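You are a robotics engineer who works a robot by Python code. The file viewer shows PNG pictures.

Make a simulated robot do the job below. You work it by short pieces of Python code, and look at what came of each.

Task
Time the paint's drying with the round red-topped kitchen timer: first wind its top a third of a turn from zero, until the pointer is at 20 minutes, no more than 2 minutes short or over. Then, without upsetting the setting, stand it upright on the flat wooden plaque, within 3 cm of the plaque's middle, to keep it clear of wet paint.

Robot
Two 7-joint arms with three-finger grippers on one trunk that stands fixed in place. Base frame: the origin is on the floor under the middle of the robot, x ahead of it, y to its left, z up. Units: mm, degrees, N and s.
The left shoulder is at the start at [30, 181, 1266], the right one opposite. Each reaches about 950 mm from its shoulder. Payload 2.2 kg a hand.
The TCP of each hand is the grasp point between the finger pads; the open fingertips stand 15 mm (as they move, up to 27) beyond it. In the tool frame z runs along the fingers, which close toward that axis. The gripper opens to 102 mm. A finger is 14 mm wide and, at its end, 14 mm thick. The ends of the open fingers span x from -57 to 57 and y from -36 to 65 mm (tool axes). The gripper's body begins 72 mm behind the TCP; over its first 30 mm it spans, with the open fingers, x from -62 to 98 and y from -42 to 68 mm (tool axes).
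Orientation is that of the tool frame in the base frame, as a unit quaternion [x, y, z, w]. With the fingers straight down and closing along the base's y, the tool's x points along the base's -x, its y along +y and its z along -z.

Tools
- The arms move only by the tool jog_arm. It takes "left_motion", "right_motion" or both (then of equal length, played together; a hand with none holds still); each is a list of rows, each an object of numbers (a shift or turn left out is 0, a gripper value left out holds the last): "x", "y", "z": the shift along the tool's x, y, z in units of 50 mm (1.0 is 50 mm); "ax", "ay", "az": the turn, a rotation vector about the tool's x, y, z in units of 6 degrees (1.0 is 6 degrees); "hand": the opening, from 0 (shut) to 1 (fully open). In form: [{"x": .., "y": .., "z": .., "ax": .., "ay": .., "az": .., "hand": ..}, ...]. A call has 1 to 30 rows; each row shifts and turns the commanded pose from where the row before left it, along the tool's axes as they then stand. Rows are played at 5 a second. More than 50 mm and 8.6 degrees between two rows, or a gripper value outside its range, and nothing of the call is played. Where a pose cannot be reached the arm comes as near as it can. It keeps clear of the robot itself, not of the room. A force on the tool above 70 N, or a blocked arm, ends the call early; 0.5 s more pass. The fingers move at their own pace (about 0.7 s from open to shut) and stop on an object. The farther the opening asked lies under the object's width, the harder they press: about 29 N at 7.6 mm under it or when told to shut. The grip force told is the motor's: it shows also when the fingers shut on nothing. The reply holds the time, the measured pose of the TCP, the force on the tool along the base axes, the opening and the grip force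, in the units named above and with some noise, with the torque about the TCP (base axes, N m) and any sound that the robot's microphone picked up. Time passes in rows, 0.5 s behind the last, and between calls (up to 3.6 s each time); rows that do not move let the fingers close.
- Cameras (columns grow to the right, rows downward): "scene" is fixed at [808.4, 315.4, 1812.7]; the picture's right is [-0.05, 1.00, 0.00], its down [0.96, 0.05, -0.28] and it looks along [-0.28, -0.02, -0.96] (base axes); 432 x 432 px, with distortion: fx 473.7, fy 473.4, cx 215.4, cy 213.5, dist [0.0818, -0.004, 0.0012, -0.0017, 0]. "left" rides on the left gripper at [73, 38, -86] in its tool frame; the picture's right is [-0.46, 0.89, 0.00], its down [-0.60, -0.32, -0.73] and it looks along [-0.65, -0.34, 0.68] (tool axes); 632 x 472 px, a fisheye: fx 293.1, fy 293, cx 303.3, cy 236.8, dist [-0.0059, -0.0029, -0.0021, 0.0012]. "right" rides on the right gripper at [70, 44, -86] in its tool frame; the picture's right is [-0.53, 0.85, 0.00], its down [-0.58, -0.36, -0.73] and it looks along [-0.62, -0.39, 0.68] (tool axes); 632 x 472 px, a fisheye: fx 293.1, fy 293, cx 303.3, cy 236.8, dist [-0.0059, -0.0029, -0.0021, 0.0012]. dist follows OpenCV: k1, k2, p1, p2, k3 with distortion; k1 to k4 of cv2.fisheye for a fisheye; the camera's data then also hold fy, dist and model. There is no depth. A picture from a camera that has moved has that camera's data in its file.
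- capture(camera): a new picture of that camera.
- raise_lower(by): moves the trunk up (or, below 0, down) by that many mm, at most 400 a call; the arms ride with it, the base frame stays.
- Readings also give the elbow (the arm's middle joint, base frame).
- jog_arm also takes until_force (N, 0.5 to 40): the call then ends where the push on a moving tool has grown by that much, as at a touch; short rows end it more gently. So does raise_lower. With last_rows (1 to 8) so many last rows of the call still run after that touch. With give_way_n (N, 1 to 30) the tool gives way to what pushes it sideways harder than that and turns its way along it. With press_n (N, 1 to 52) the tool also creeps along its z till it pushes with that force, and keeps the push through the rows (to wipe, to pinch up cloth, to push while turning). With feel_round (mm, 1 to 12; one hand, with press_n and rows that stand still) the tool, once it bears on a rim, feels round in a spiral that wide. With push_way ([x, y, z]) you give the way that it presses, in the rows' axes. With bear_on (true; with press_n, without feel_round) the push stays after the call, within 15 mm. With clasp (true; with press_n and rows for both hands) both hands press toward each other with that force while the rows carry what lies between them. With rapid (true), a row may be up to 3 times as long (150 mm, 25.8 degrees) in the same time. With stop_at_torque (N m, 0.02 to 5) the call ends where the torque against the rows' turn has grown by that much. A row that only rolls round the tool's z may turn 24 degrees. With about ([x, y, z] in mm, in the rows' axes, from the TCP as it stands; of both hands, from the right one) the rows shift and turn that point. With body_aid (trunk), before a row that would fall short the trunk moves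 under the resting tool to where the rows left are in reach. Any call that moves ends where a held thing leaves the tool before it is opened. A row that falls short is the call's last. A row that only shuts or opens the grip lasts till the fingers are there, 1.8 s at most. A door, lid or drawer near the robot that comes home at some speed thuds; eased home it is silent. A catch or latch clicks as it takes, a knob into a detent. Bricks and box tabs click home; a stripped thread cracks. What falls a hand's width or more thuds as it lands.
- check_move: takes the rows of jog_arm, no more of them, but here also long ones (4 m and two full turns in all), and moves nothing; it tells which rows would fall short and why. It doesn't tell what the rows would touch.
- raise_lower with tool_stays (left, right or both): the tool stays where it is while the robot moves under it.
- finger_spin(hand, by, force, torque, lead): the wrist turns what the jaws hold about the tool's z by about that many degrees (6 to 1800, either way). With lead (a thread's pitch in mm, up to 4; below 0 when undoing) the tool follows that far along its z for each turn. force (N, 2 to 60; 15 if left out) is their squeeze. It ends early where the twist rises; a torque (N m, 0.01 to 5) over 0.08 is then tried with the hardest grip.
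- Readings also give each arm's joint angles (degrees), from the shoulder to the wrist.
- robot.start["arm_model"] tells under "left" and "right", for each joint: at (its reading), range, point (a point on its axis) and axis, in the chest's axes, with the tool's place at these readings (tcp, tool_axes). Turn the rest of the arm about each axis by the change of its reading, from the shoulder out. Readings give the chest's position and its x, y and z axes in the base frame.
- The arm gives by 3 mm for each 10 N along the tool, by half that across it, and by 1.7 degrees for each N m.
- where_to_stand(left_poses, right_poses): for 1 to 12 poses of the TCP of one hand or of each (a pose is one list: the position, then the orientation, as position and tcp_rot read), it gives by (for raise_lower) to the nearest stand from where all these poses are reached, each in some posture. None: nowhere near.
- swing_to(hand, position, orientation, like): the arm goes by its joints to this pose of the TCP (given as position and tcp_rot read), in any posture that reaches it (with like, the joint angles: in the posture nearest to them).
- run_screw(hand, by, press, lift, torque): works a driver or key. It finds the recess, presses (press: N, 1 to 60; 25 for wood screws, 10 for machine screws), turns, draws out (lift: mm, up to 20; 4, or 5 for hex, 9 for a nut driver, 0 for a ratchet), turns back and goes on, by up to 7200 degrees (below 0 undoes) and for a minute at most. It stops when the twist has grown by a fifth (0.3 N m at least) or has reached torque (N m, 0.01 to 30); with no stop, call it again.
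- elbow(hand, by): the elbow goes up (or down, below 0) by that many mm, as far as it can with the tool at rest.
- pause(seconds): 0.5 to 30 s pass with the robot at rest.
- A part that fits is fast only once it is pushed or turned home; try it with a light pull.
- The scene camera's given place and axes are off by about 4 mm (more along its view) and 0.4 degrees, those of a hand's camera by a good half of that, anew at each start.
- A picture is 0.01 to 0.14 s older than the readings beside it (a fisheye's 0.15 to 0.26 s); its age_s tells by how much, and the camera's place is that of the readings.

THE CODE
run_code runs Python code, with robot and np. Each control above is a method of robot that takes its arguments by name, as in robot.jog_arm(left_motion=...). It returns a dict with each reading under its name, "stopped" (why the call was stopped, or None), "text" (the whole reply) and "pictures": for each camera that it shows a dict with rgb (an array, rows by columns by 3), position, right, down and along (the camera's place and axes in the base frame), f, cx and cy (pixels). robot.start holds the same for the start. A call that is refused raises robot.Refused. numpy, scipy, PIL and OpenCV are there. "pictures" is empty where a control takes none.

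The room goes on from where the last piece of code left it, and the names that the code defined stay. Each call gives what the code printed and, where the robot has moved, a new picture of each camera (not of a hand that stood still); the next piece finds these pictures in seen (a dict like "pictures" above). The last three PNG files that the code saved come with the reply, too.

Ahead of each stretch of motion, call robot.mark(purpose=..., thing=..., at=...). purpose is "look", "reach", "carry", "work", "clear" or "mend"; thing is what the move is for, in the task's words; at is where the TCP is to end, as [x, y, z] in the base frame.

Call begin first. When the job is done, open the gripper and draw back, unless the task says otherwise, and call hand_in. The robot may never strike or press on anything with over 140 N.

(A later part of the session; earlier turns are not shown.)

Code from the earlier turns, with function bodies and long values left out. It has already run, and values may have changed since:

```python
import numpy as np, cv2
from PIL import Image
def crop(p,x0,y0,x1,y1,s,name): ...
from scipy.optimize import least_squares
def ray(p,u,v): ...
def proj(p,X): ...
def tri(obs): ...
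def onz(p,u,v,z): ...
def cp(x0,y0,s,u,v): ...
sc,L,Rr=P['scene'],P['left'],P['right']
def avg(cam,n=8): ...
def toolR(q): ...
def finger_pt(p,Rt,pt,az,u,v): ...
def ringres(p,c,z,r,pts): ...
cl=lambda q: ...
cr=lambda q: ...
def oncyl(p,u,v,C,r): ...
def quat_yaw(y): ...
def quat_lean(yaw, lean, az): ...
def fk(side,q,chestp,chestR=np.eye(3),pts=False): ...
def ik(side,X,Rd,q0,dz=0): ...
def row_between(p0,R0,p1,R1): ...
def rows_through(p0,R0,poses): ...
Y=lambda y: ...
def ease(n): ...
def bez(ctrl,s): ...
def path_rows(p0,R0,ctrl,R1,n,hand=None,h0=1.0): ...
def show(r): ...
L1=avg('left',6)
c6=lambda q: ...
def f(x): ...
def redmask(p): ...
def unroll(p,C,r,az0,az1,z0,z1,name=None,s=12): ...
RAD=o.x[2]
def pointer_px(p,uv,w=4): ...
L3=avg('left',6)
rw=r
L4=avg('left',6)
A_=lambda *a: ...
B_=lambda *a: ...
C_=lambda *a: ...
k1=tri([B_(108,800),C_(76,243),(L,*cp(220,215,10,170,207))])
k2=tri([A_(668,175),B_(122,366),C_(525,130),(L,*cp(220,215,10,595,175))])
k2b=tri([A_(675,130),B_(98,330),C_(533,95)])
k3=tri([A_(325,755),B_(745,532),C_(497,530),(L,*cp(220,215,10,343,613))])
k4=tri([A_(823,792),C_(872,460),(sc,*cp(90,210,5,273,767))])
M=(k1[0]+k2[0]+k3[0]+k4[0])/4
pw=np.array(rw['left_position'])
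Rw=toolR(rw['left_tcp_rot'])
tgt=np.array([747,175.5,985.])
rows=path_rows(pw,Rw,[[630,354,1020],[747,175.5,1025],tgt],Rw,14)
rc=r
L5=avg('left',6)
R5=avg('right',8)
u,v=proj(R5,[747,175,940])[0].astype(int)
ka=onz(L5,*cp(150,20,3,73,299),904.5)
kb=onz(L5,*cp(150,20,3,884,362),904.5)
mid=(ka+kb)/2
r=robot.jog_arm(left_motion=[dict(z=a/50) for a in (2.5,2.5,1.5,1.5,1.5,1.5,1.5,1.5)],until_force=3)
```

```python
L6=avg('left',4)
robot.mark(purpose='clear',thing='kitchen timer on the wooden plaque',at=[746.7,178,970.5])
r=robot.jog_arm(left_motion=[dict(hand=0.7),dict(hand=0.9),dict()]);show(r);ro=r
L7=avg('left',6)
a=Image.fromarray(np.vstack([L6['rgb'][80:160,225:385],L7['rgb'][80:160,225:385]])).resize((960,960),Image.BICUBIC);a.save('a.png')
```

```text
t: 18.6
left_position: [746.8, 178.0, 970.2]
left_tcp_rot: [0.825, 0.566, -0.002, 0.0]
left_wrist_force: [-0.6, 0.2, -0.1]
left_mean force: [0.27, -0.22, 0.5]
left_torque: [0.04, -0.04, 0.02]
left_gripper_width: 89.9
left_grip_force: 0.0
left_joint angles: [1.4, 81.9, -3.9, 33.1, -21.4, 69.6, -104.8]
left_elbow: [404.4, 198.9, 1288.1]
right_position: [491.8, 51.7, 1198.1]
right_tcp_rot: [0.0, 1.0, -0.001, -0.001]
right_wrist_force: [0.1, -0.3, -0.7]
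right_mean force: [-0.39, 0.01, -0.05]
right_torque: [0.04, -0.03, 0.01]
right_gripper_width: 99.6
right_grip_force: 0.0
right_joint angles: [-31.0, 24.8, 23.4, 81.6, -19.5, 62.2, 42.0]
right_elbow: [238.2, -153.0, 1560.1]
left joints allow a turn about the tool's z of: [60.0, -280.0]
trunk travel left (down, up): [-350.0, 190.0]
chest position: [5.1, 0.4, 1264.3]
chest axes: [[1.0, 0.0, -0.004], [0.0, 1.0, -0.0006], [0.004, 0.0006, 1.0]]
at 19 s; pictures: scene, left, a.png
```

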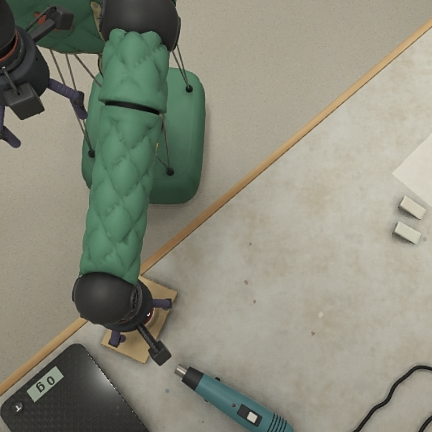

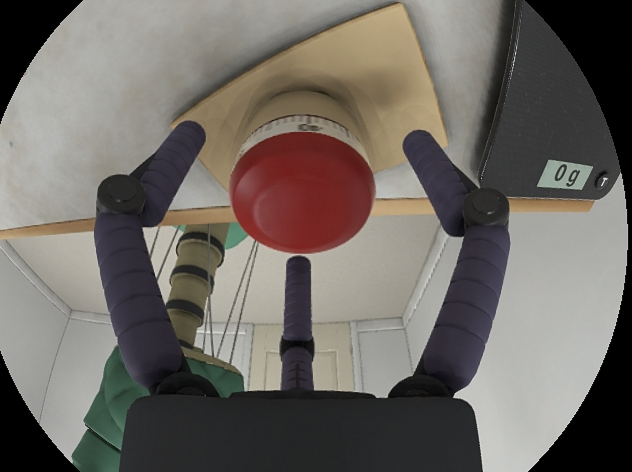

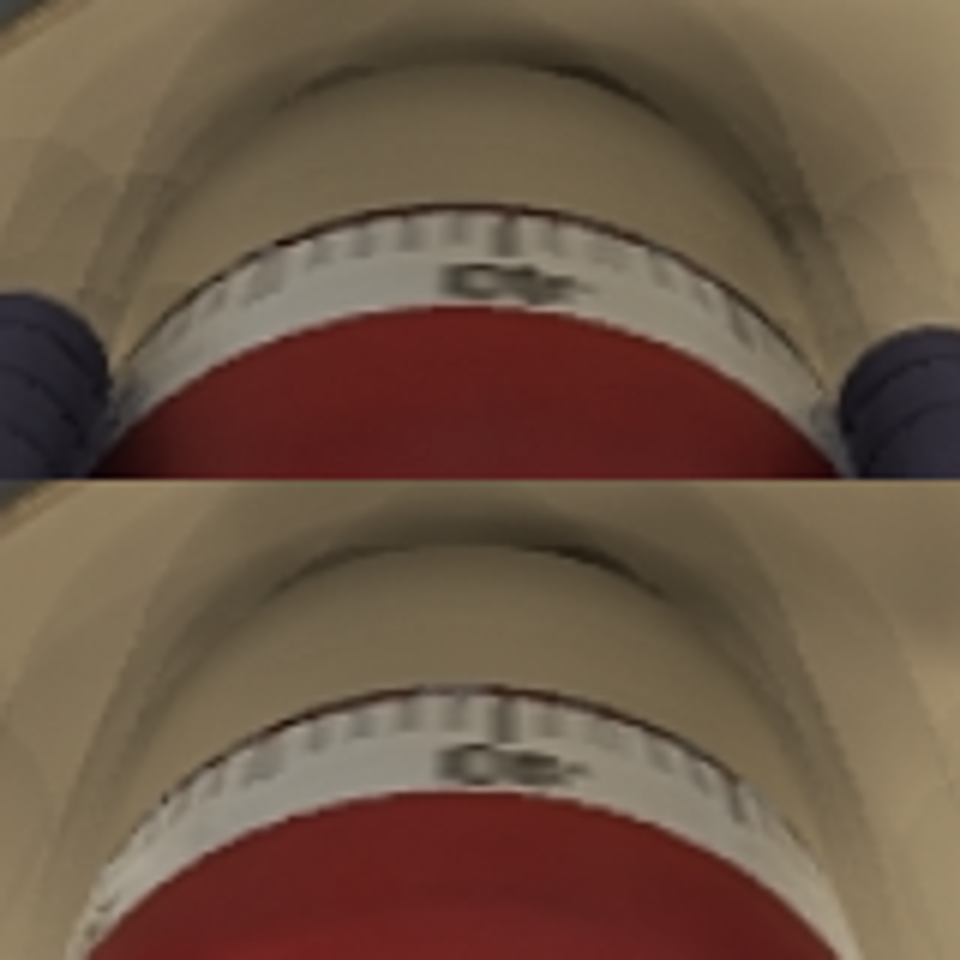

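```python
p0=np.array(ro['left_position']);R0=toolR(ro['left_tcp_rot'])
tgt=np.array([655,255,1100.])
rows=path_rows(p0,R0,[p0+[0,0,70],p0+[-15,12,120],tgt],R0,10,hand=1.0,h0=0.9)
print(max(np.linalg.norm([r_['x'],r_['y'],r_['z']]) for r_ in rows),robot.check_move(left_motion=rows)['text'])
robot.mark(purpose='clear',thing='kitchen timer on the wooden plaque',at=tgt.tolist())
r=robot.jog_arm(left_motion=rows);show(r)
L8=avg('left',6);S8=avg('scene',6);R8=avg('right',6)
crop(S8,90,255,200,375,8,'a.png')
u,v=proj(L8,[747,178,935])[0].astype(int);print(u,v)
crop(L8,u-80,max(v-80,0),u+80,max(v-80,0)+160,6,'b.png')
crop(R8,407,127,507,227,9,'c.png')
```

```text
0.5665692759135826 every row is in reach
t: 21.9
left_position: [654.8, 251.8, 1099.0]
left_tcp_rot: [0.825, 0.566, -0.001, 0.001]
left_wrist_force: [0.3, 0.0, -0.7]
left_torque: [-0.03, 0.02, 0.01]
left_gripper_width: 97.3
left_grip_force: 0.0
left_joint angles: [4.0, 45.1, 5.3, 68.9, -22.9, 61.1, -103.9]
left_elbow: [329.0, 278.4, 1467.8]
right_position: [491.9, 52.2, 1198.0]
right_tcp_rot: [0.0, 1.0, -0.001, -0.001]
right_wrist_force: [-0.6, -0.1, 0.7]
right_torque: [-0.03, -0.01, -0.01]
right_gripper_width: 99.6
right_grip_force: 0.1
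right_joint angles: [-31.0, 24.9, 23.4, 81.5, -19.5, 62.2, 41.9]
right_elbow: [237.5, -156.3, 1559.9]
left joints allow a turn about the tool's z of: [60.0, -270.0]
trunk travel left (down, up): [-350.0, 190.0]
chest position: [5.2, 1.9, 1265.2]
chest axes: [[1.0, 0.0, -0.0037], [0.0, 1.0, -0.0009], [0.0037, 0.0009, 1.0]]
434 78
at 22 s; pictures: scene, left, a.png, b.png, c.png
```

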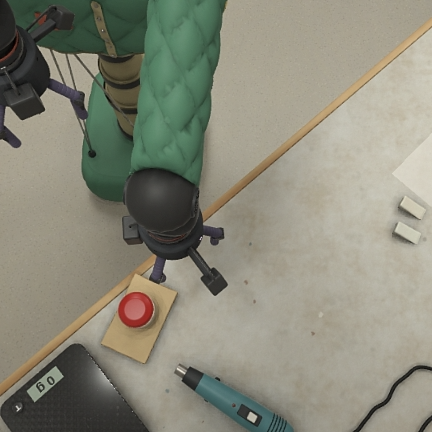

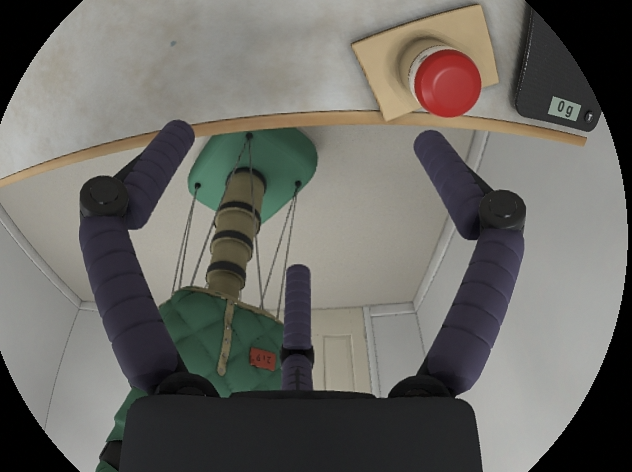

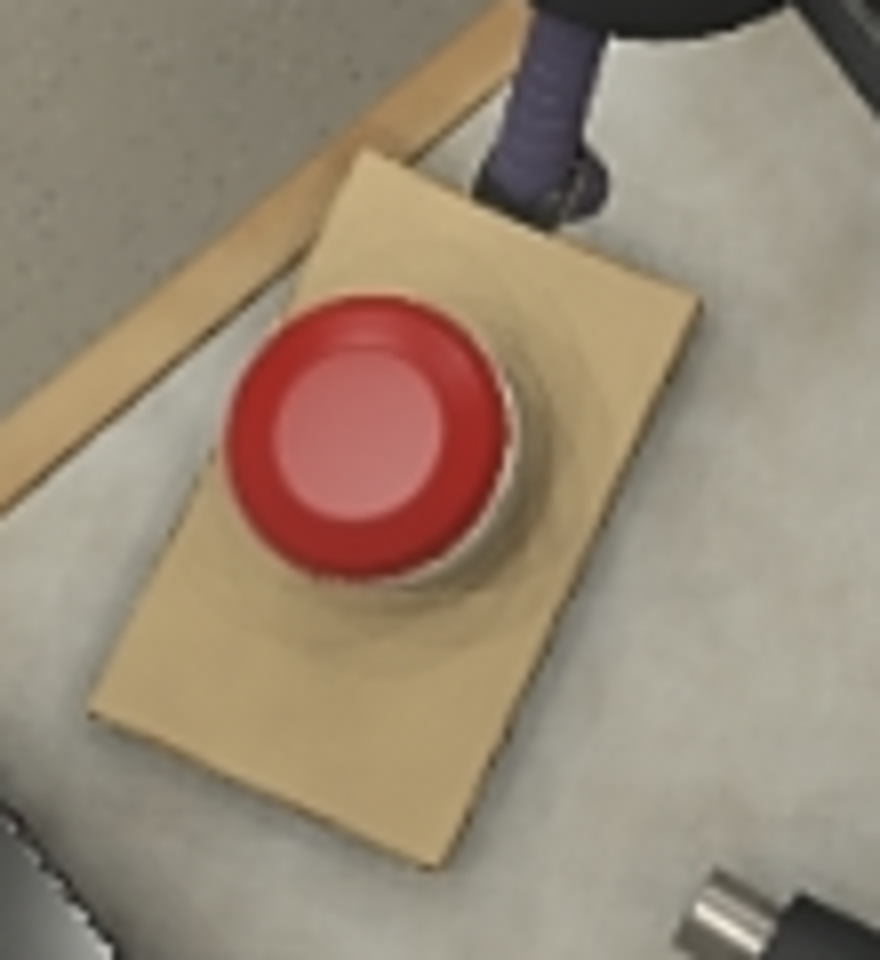

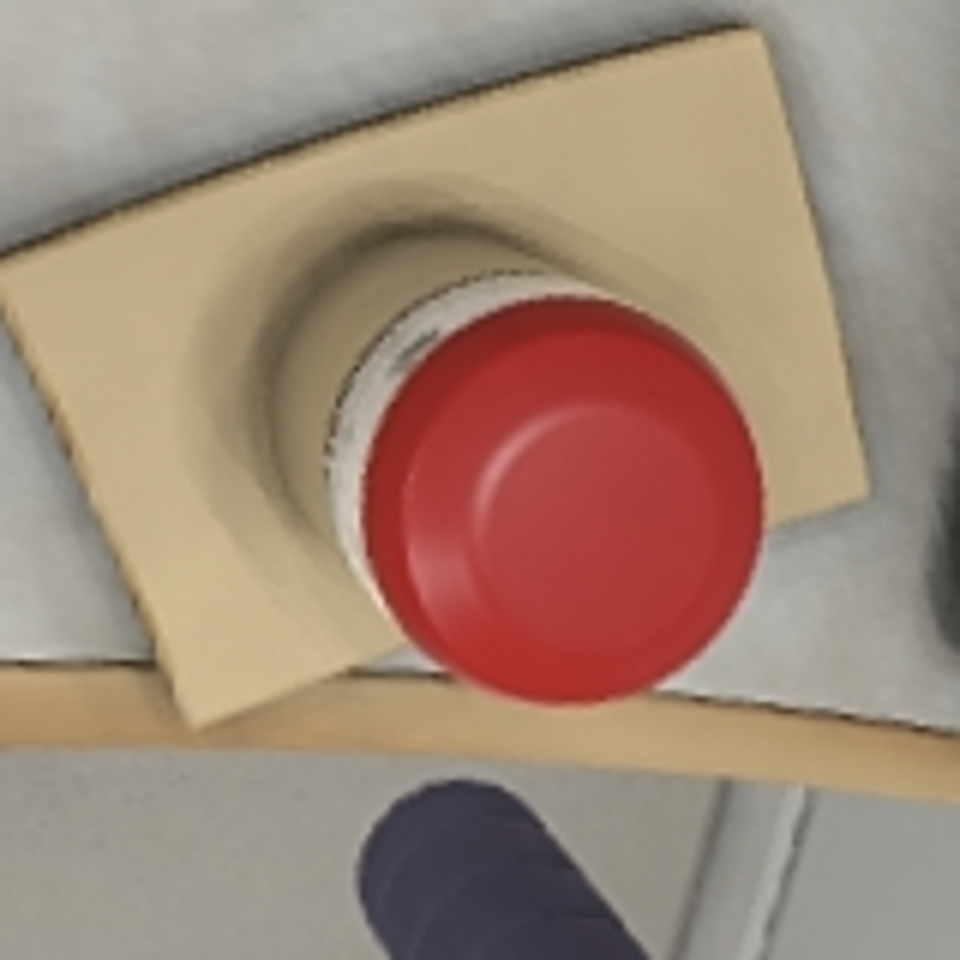

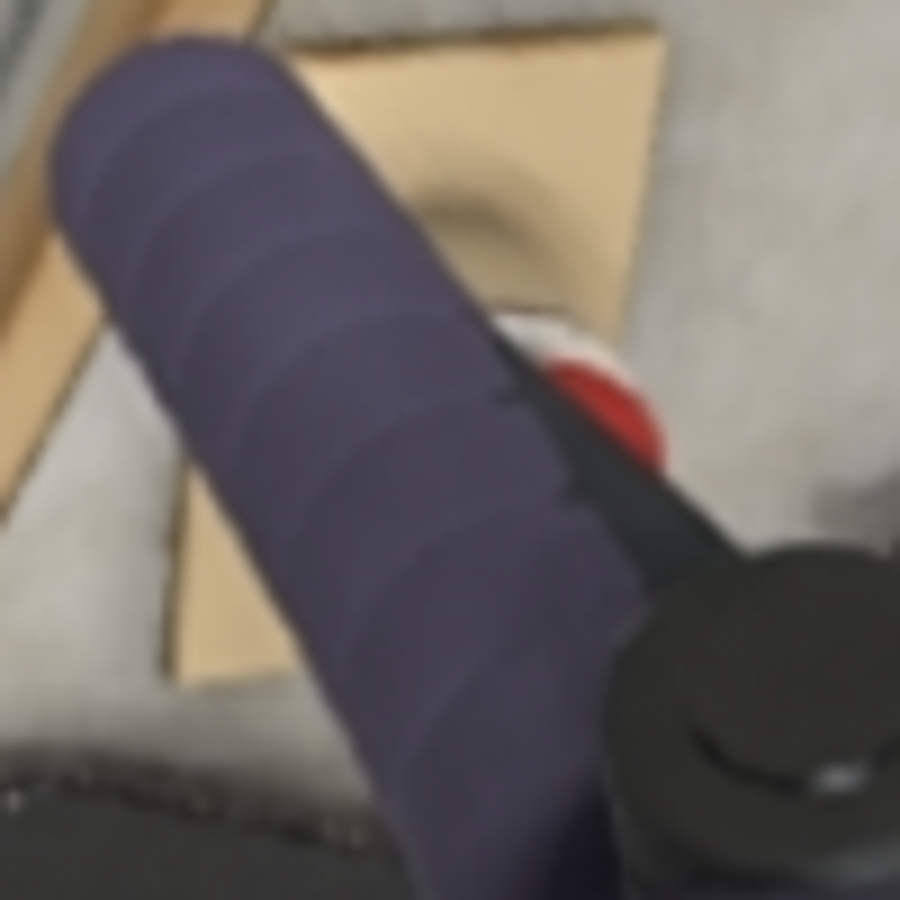

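```python
cs=np.array([onz(S8,*cp(90,255,8,*q),905) for q in [(365,146),(702,298),(438,868),(88,710)]]);top=onz(S8,*cp(90,255,8,358,434),970)
print('scene: plaque',cs.mean(0).round(1),'timer',top.round(1),'off',np.linalg.norm(cs.mean(0)[:2]-top[:2]).round(1))
q=lambda *a:cp(u-80,max(v-80,0),6,*a)
m=(onz(L8,*q(762,28),905)+onz(L8,*q(197,730),905))/2
seam=np.array([onz(L8,*q(*a),939.3)[:2] for a in [(520,272),(450,287),(390,328),(345,390),(328,465),(340,540)]])
o=least_squares(lambda c:np.linalg.norm(seam-c,axis=1)-RAD,[747,178]);print('left: plaque',m.round(1),'timer',o.x.round(1),np.linalg.norm(o.x-m[:2]).round(1))
print('numeral 30 at',oncyl(L8,*q(415,350),o.x,RAD),'expected',161-121+60-0)
unroll(L8,o.x,RAD,30,170,915,965,'a.png')
```

```text
scene: plaque [750.5 170.9 905. ] timer [741.7 170.5 970. ] off 8.8
left: plaque [762.1 177.6 905. ] timer [751.4 177.6] 10.8
numeral 30 at (np.float64(95.8), np.float64(951.8)) expected 100
at 22 s; pictures: a.png
```

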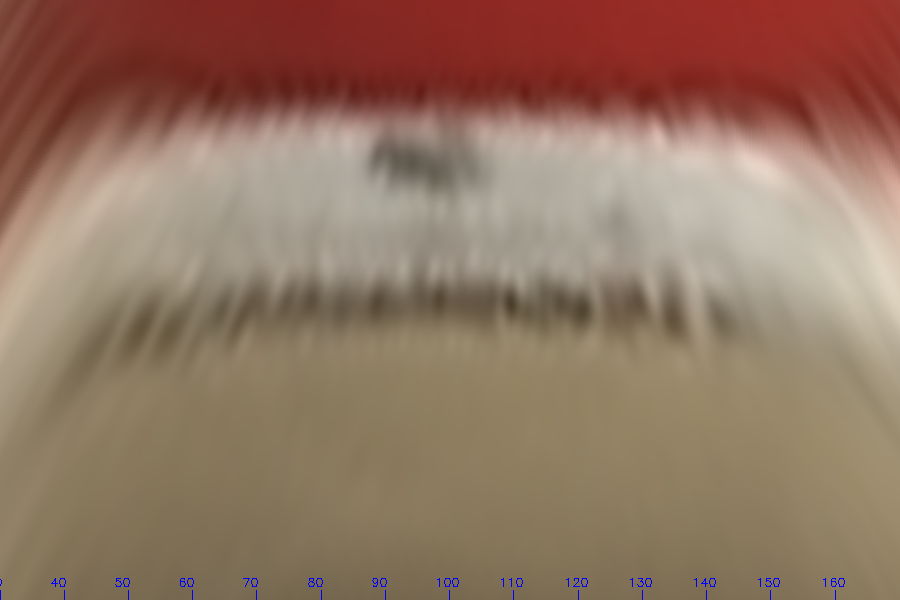

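Request:
hand_in()

```text
Handed in.
```

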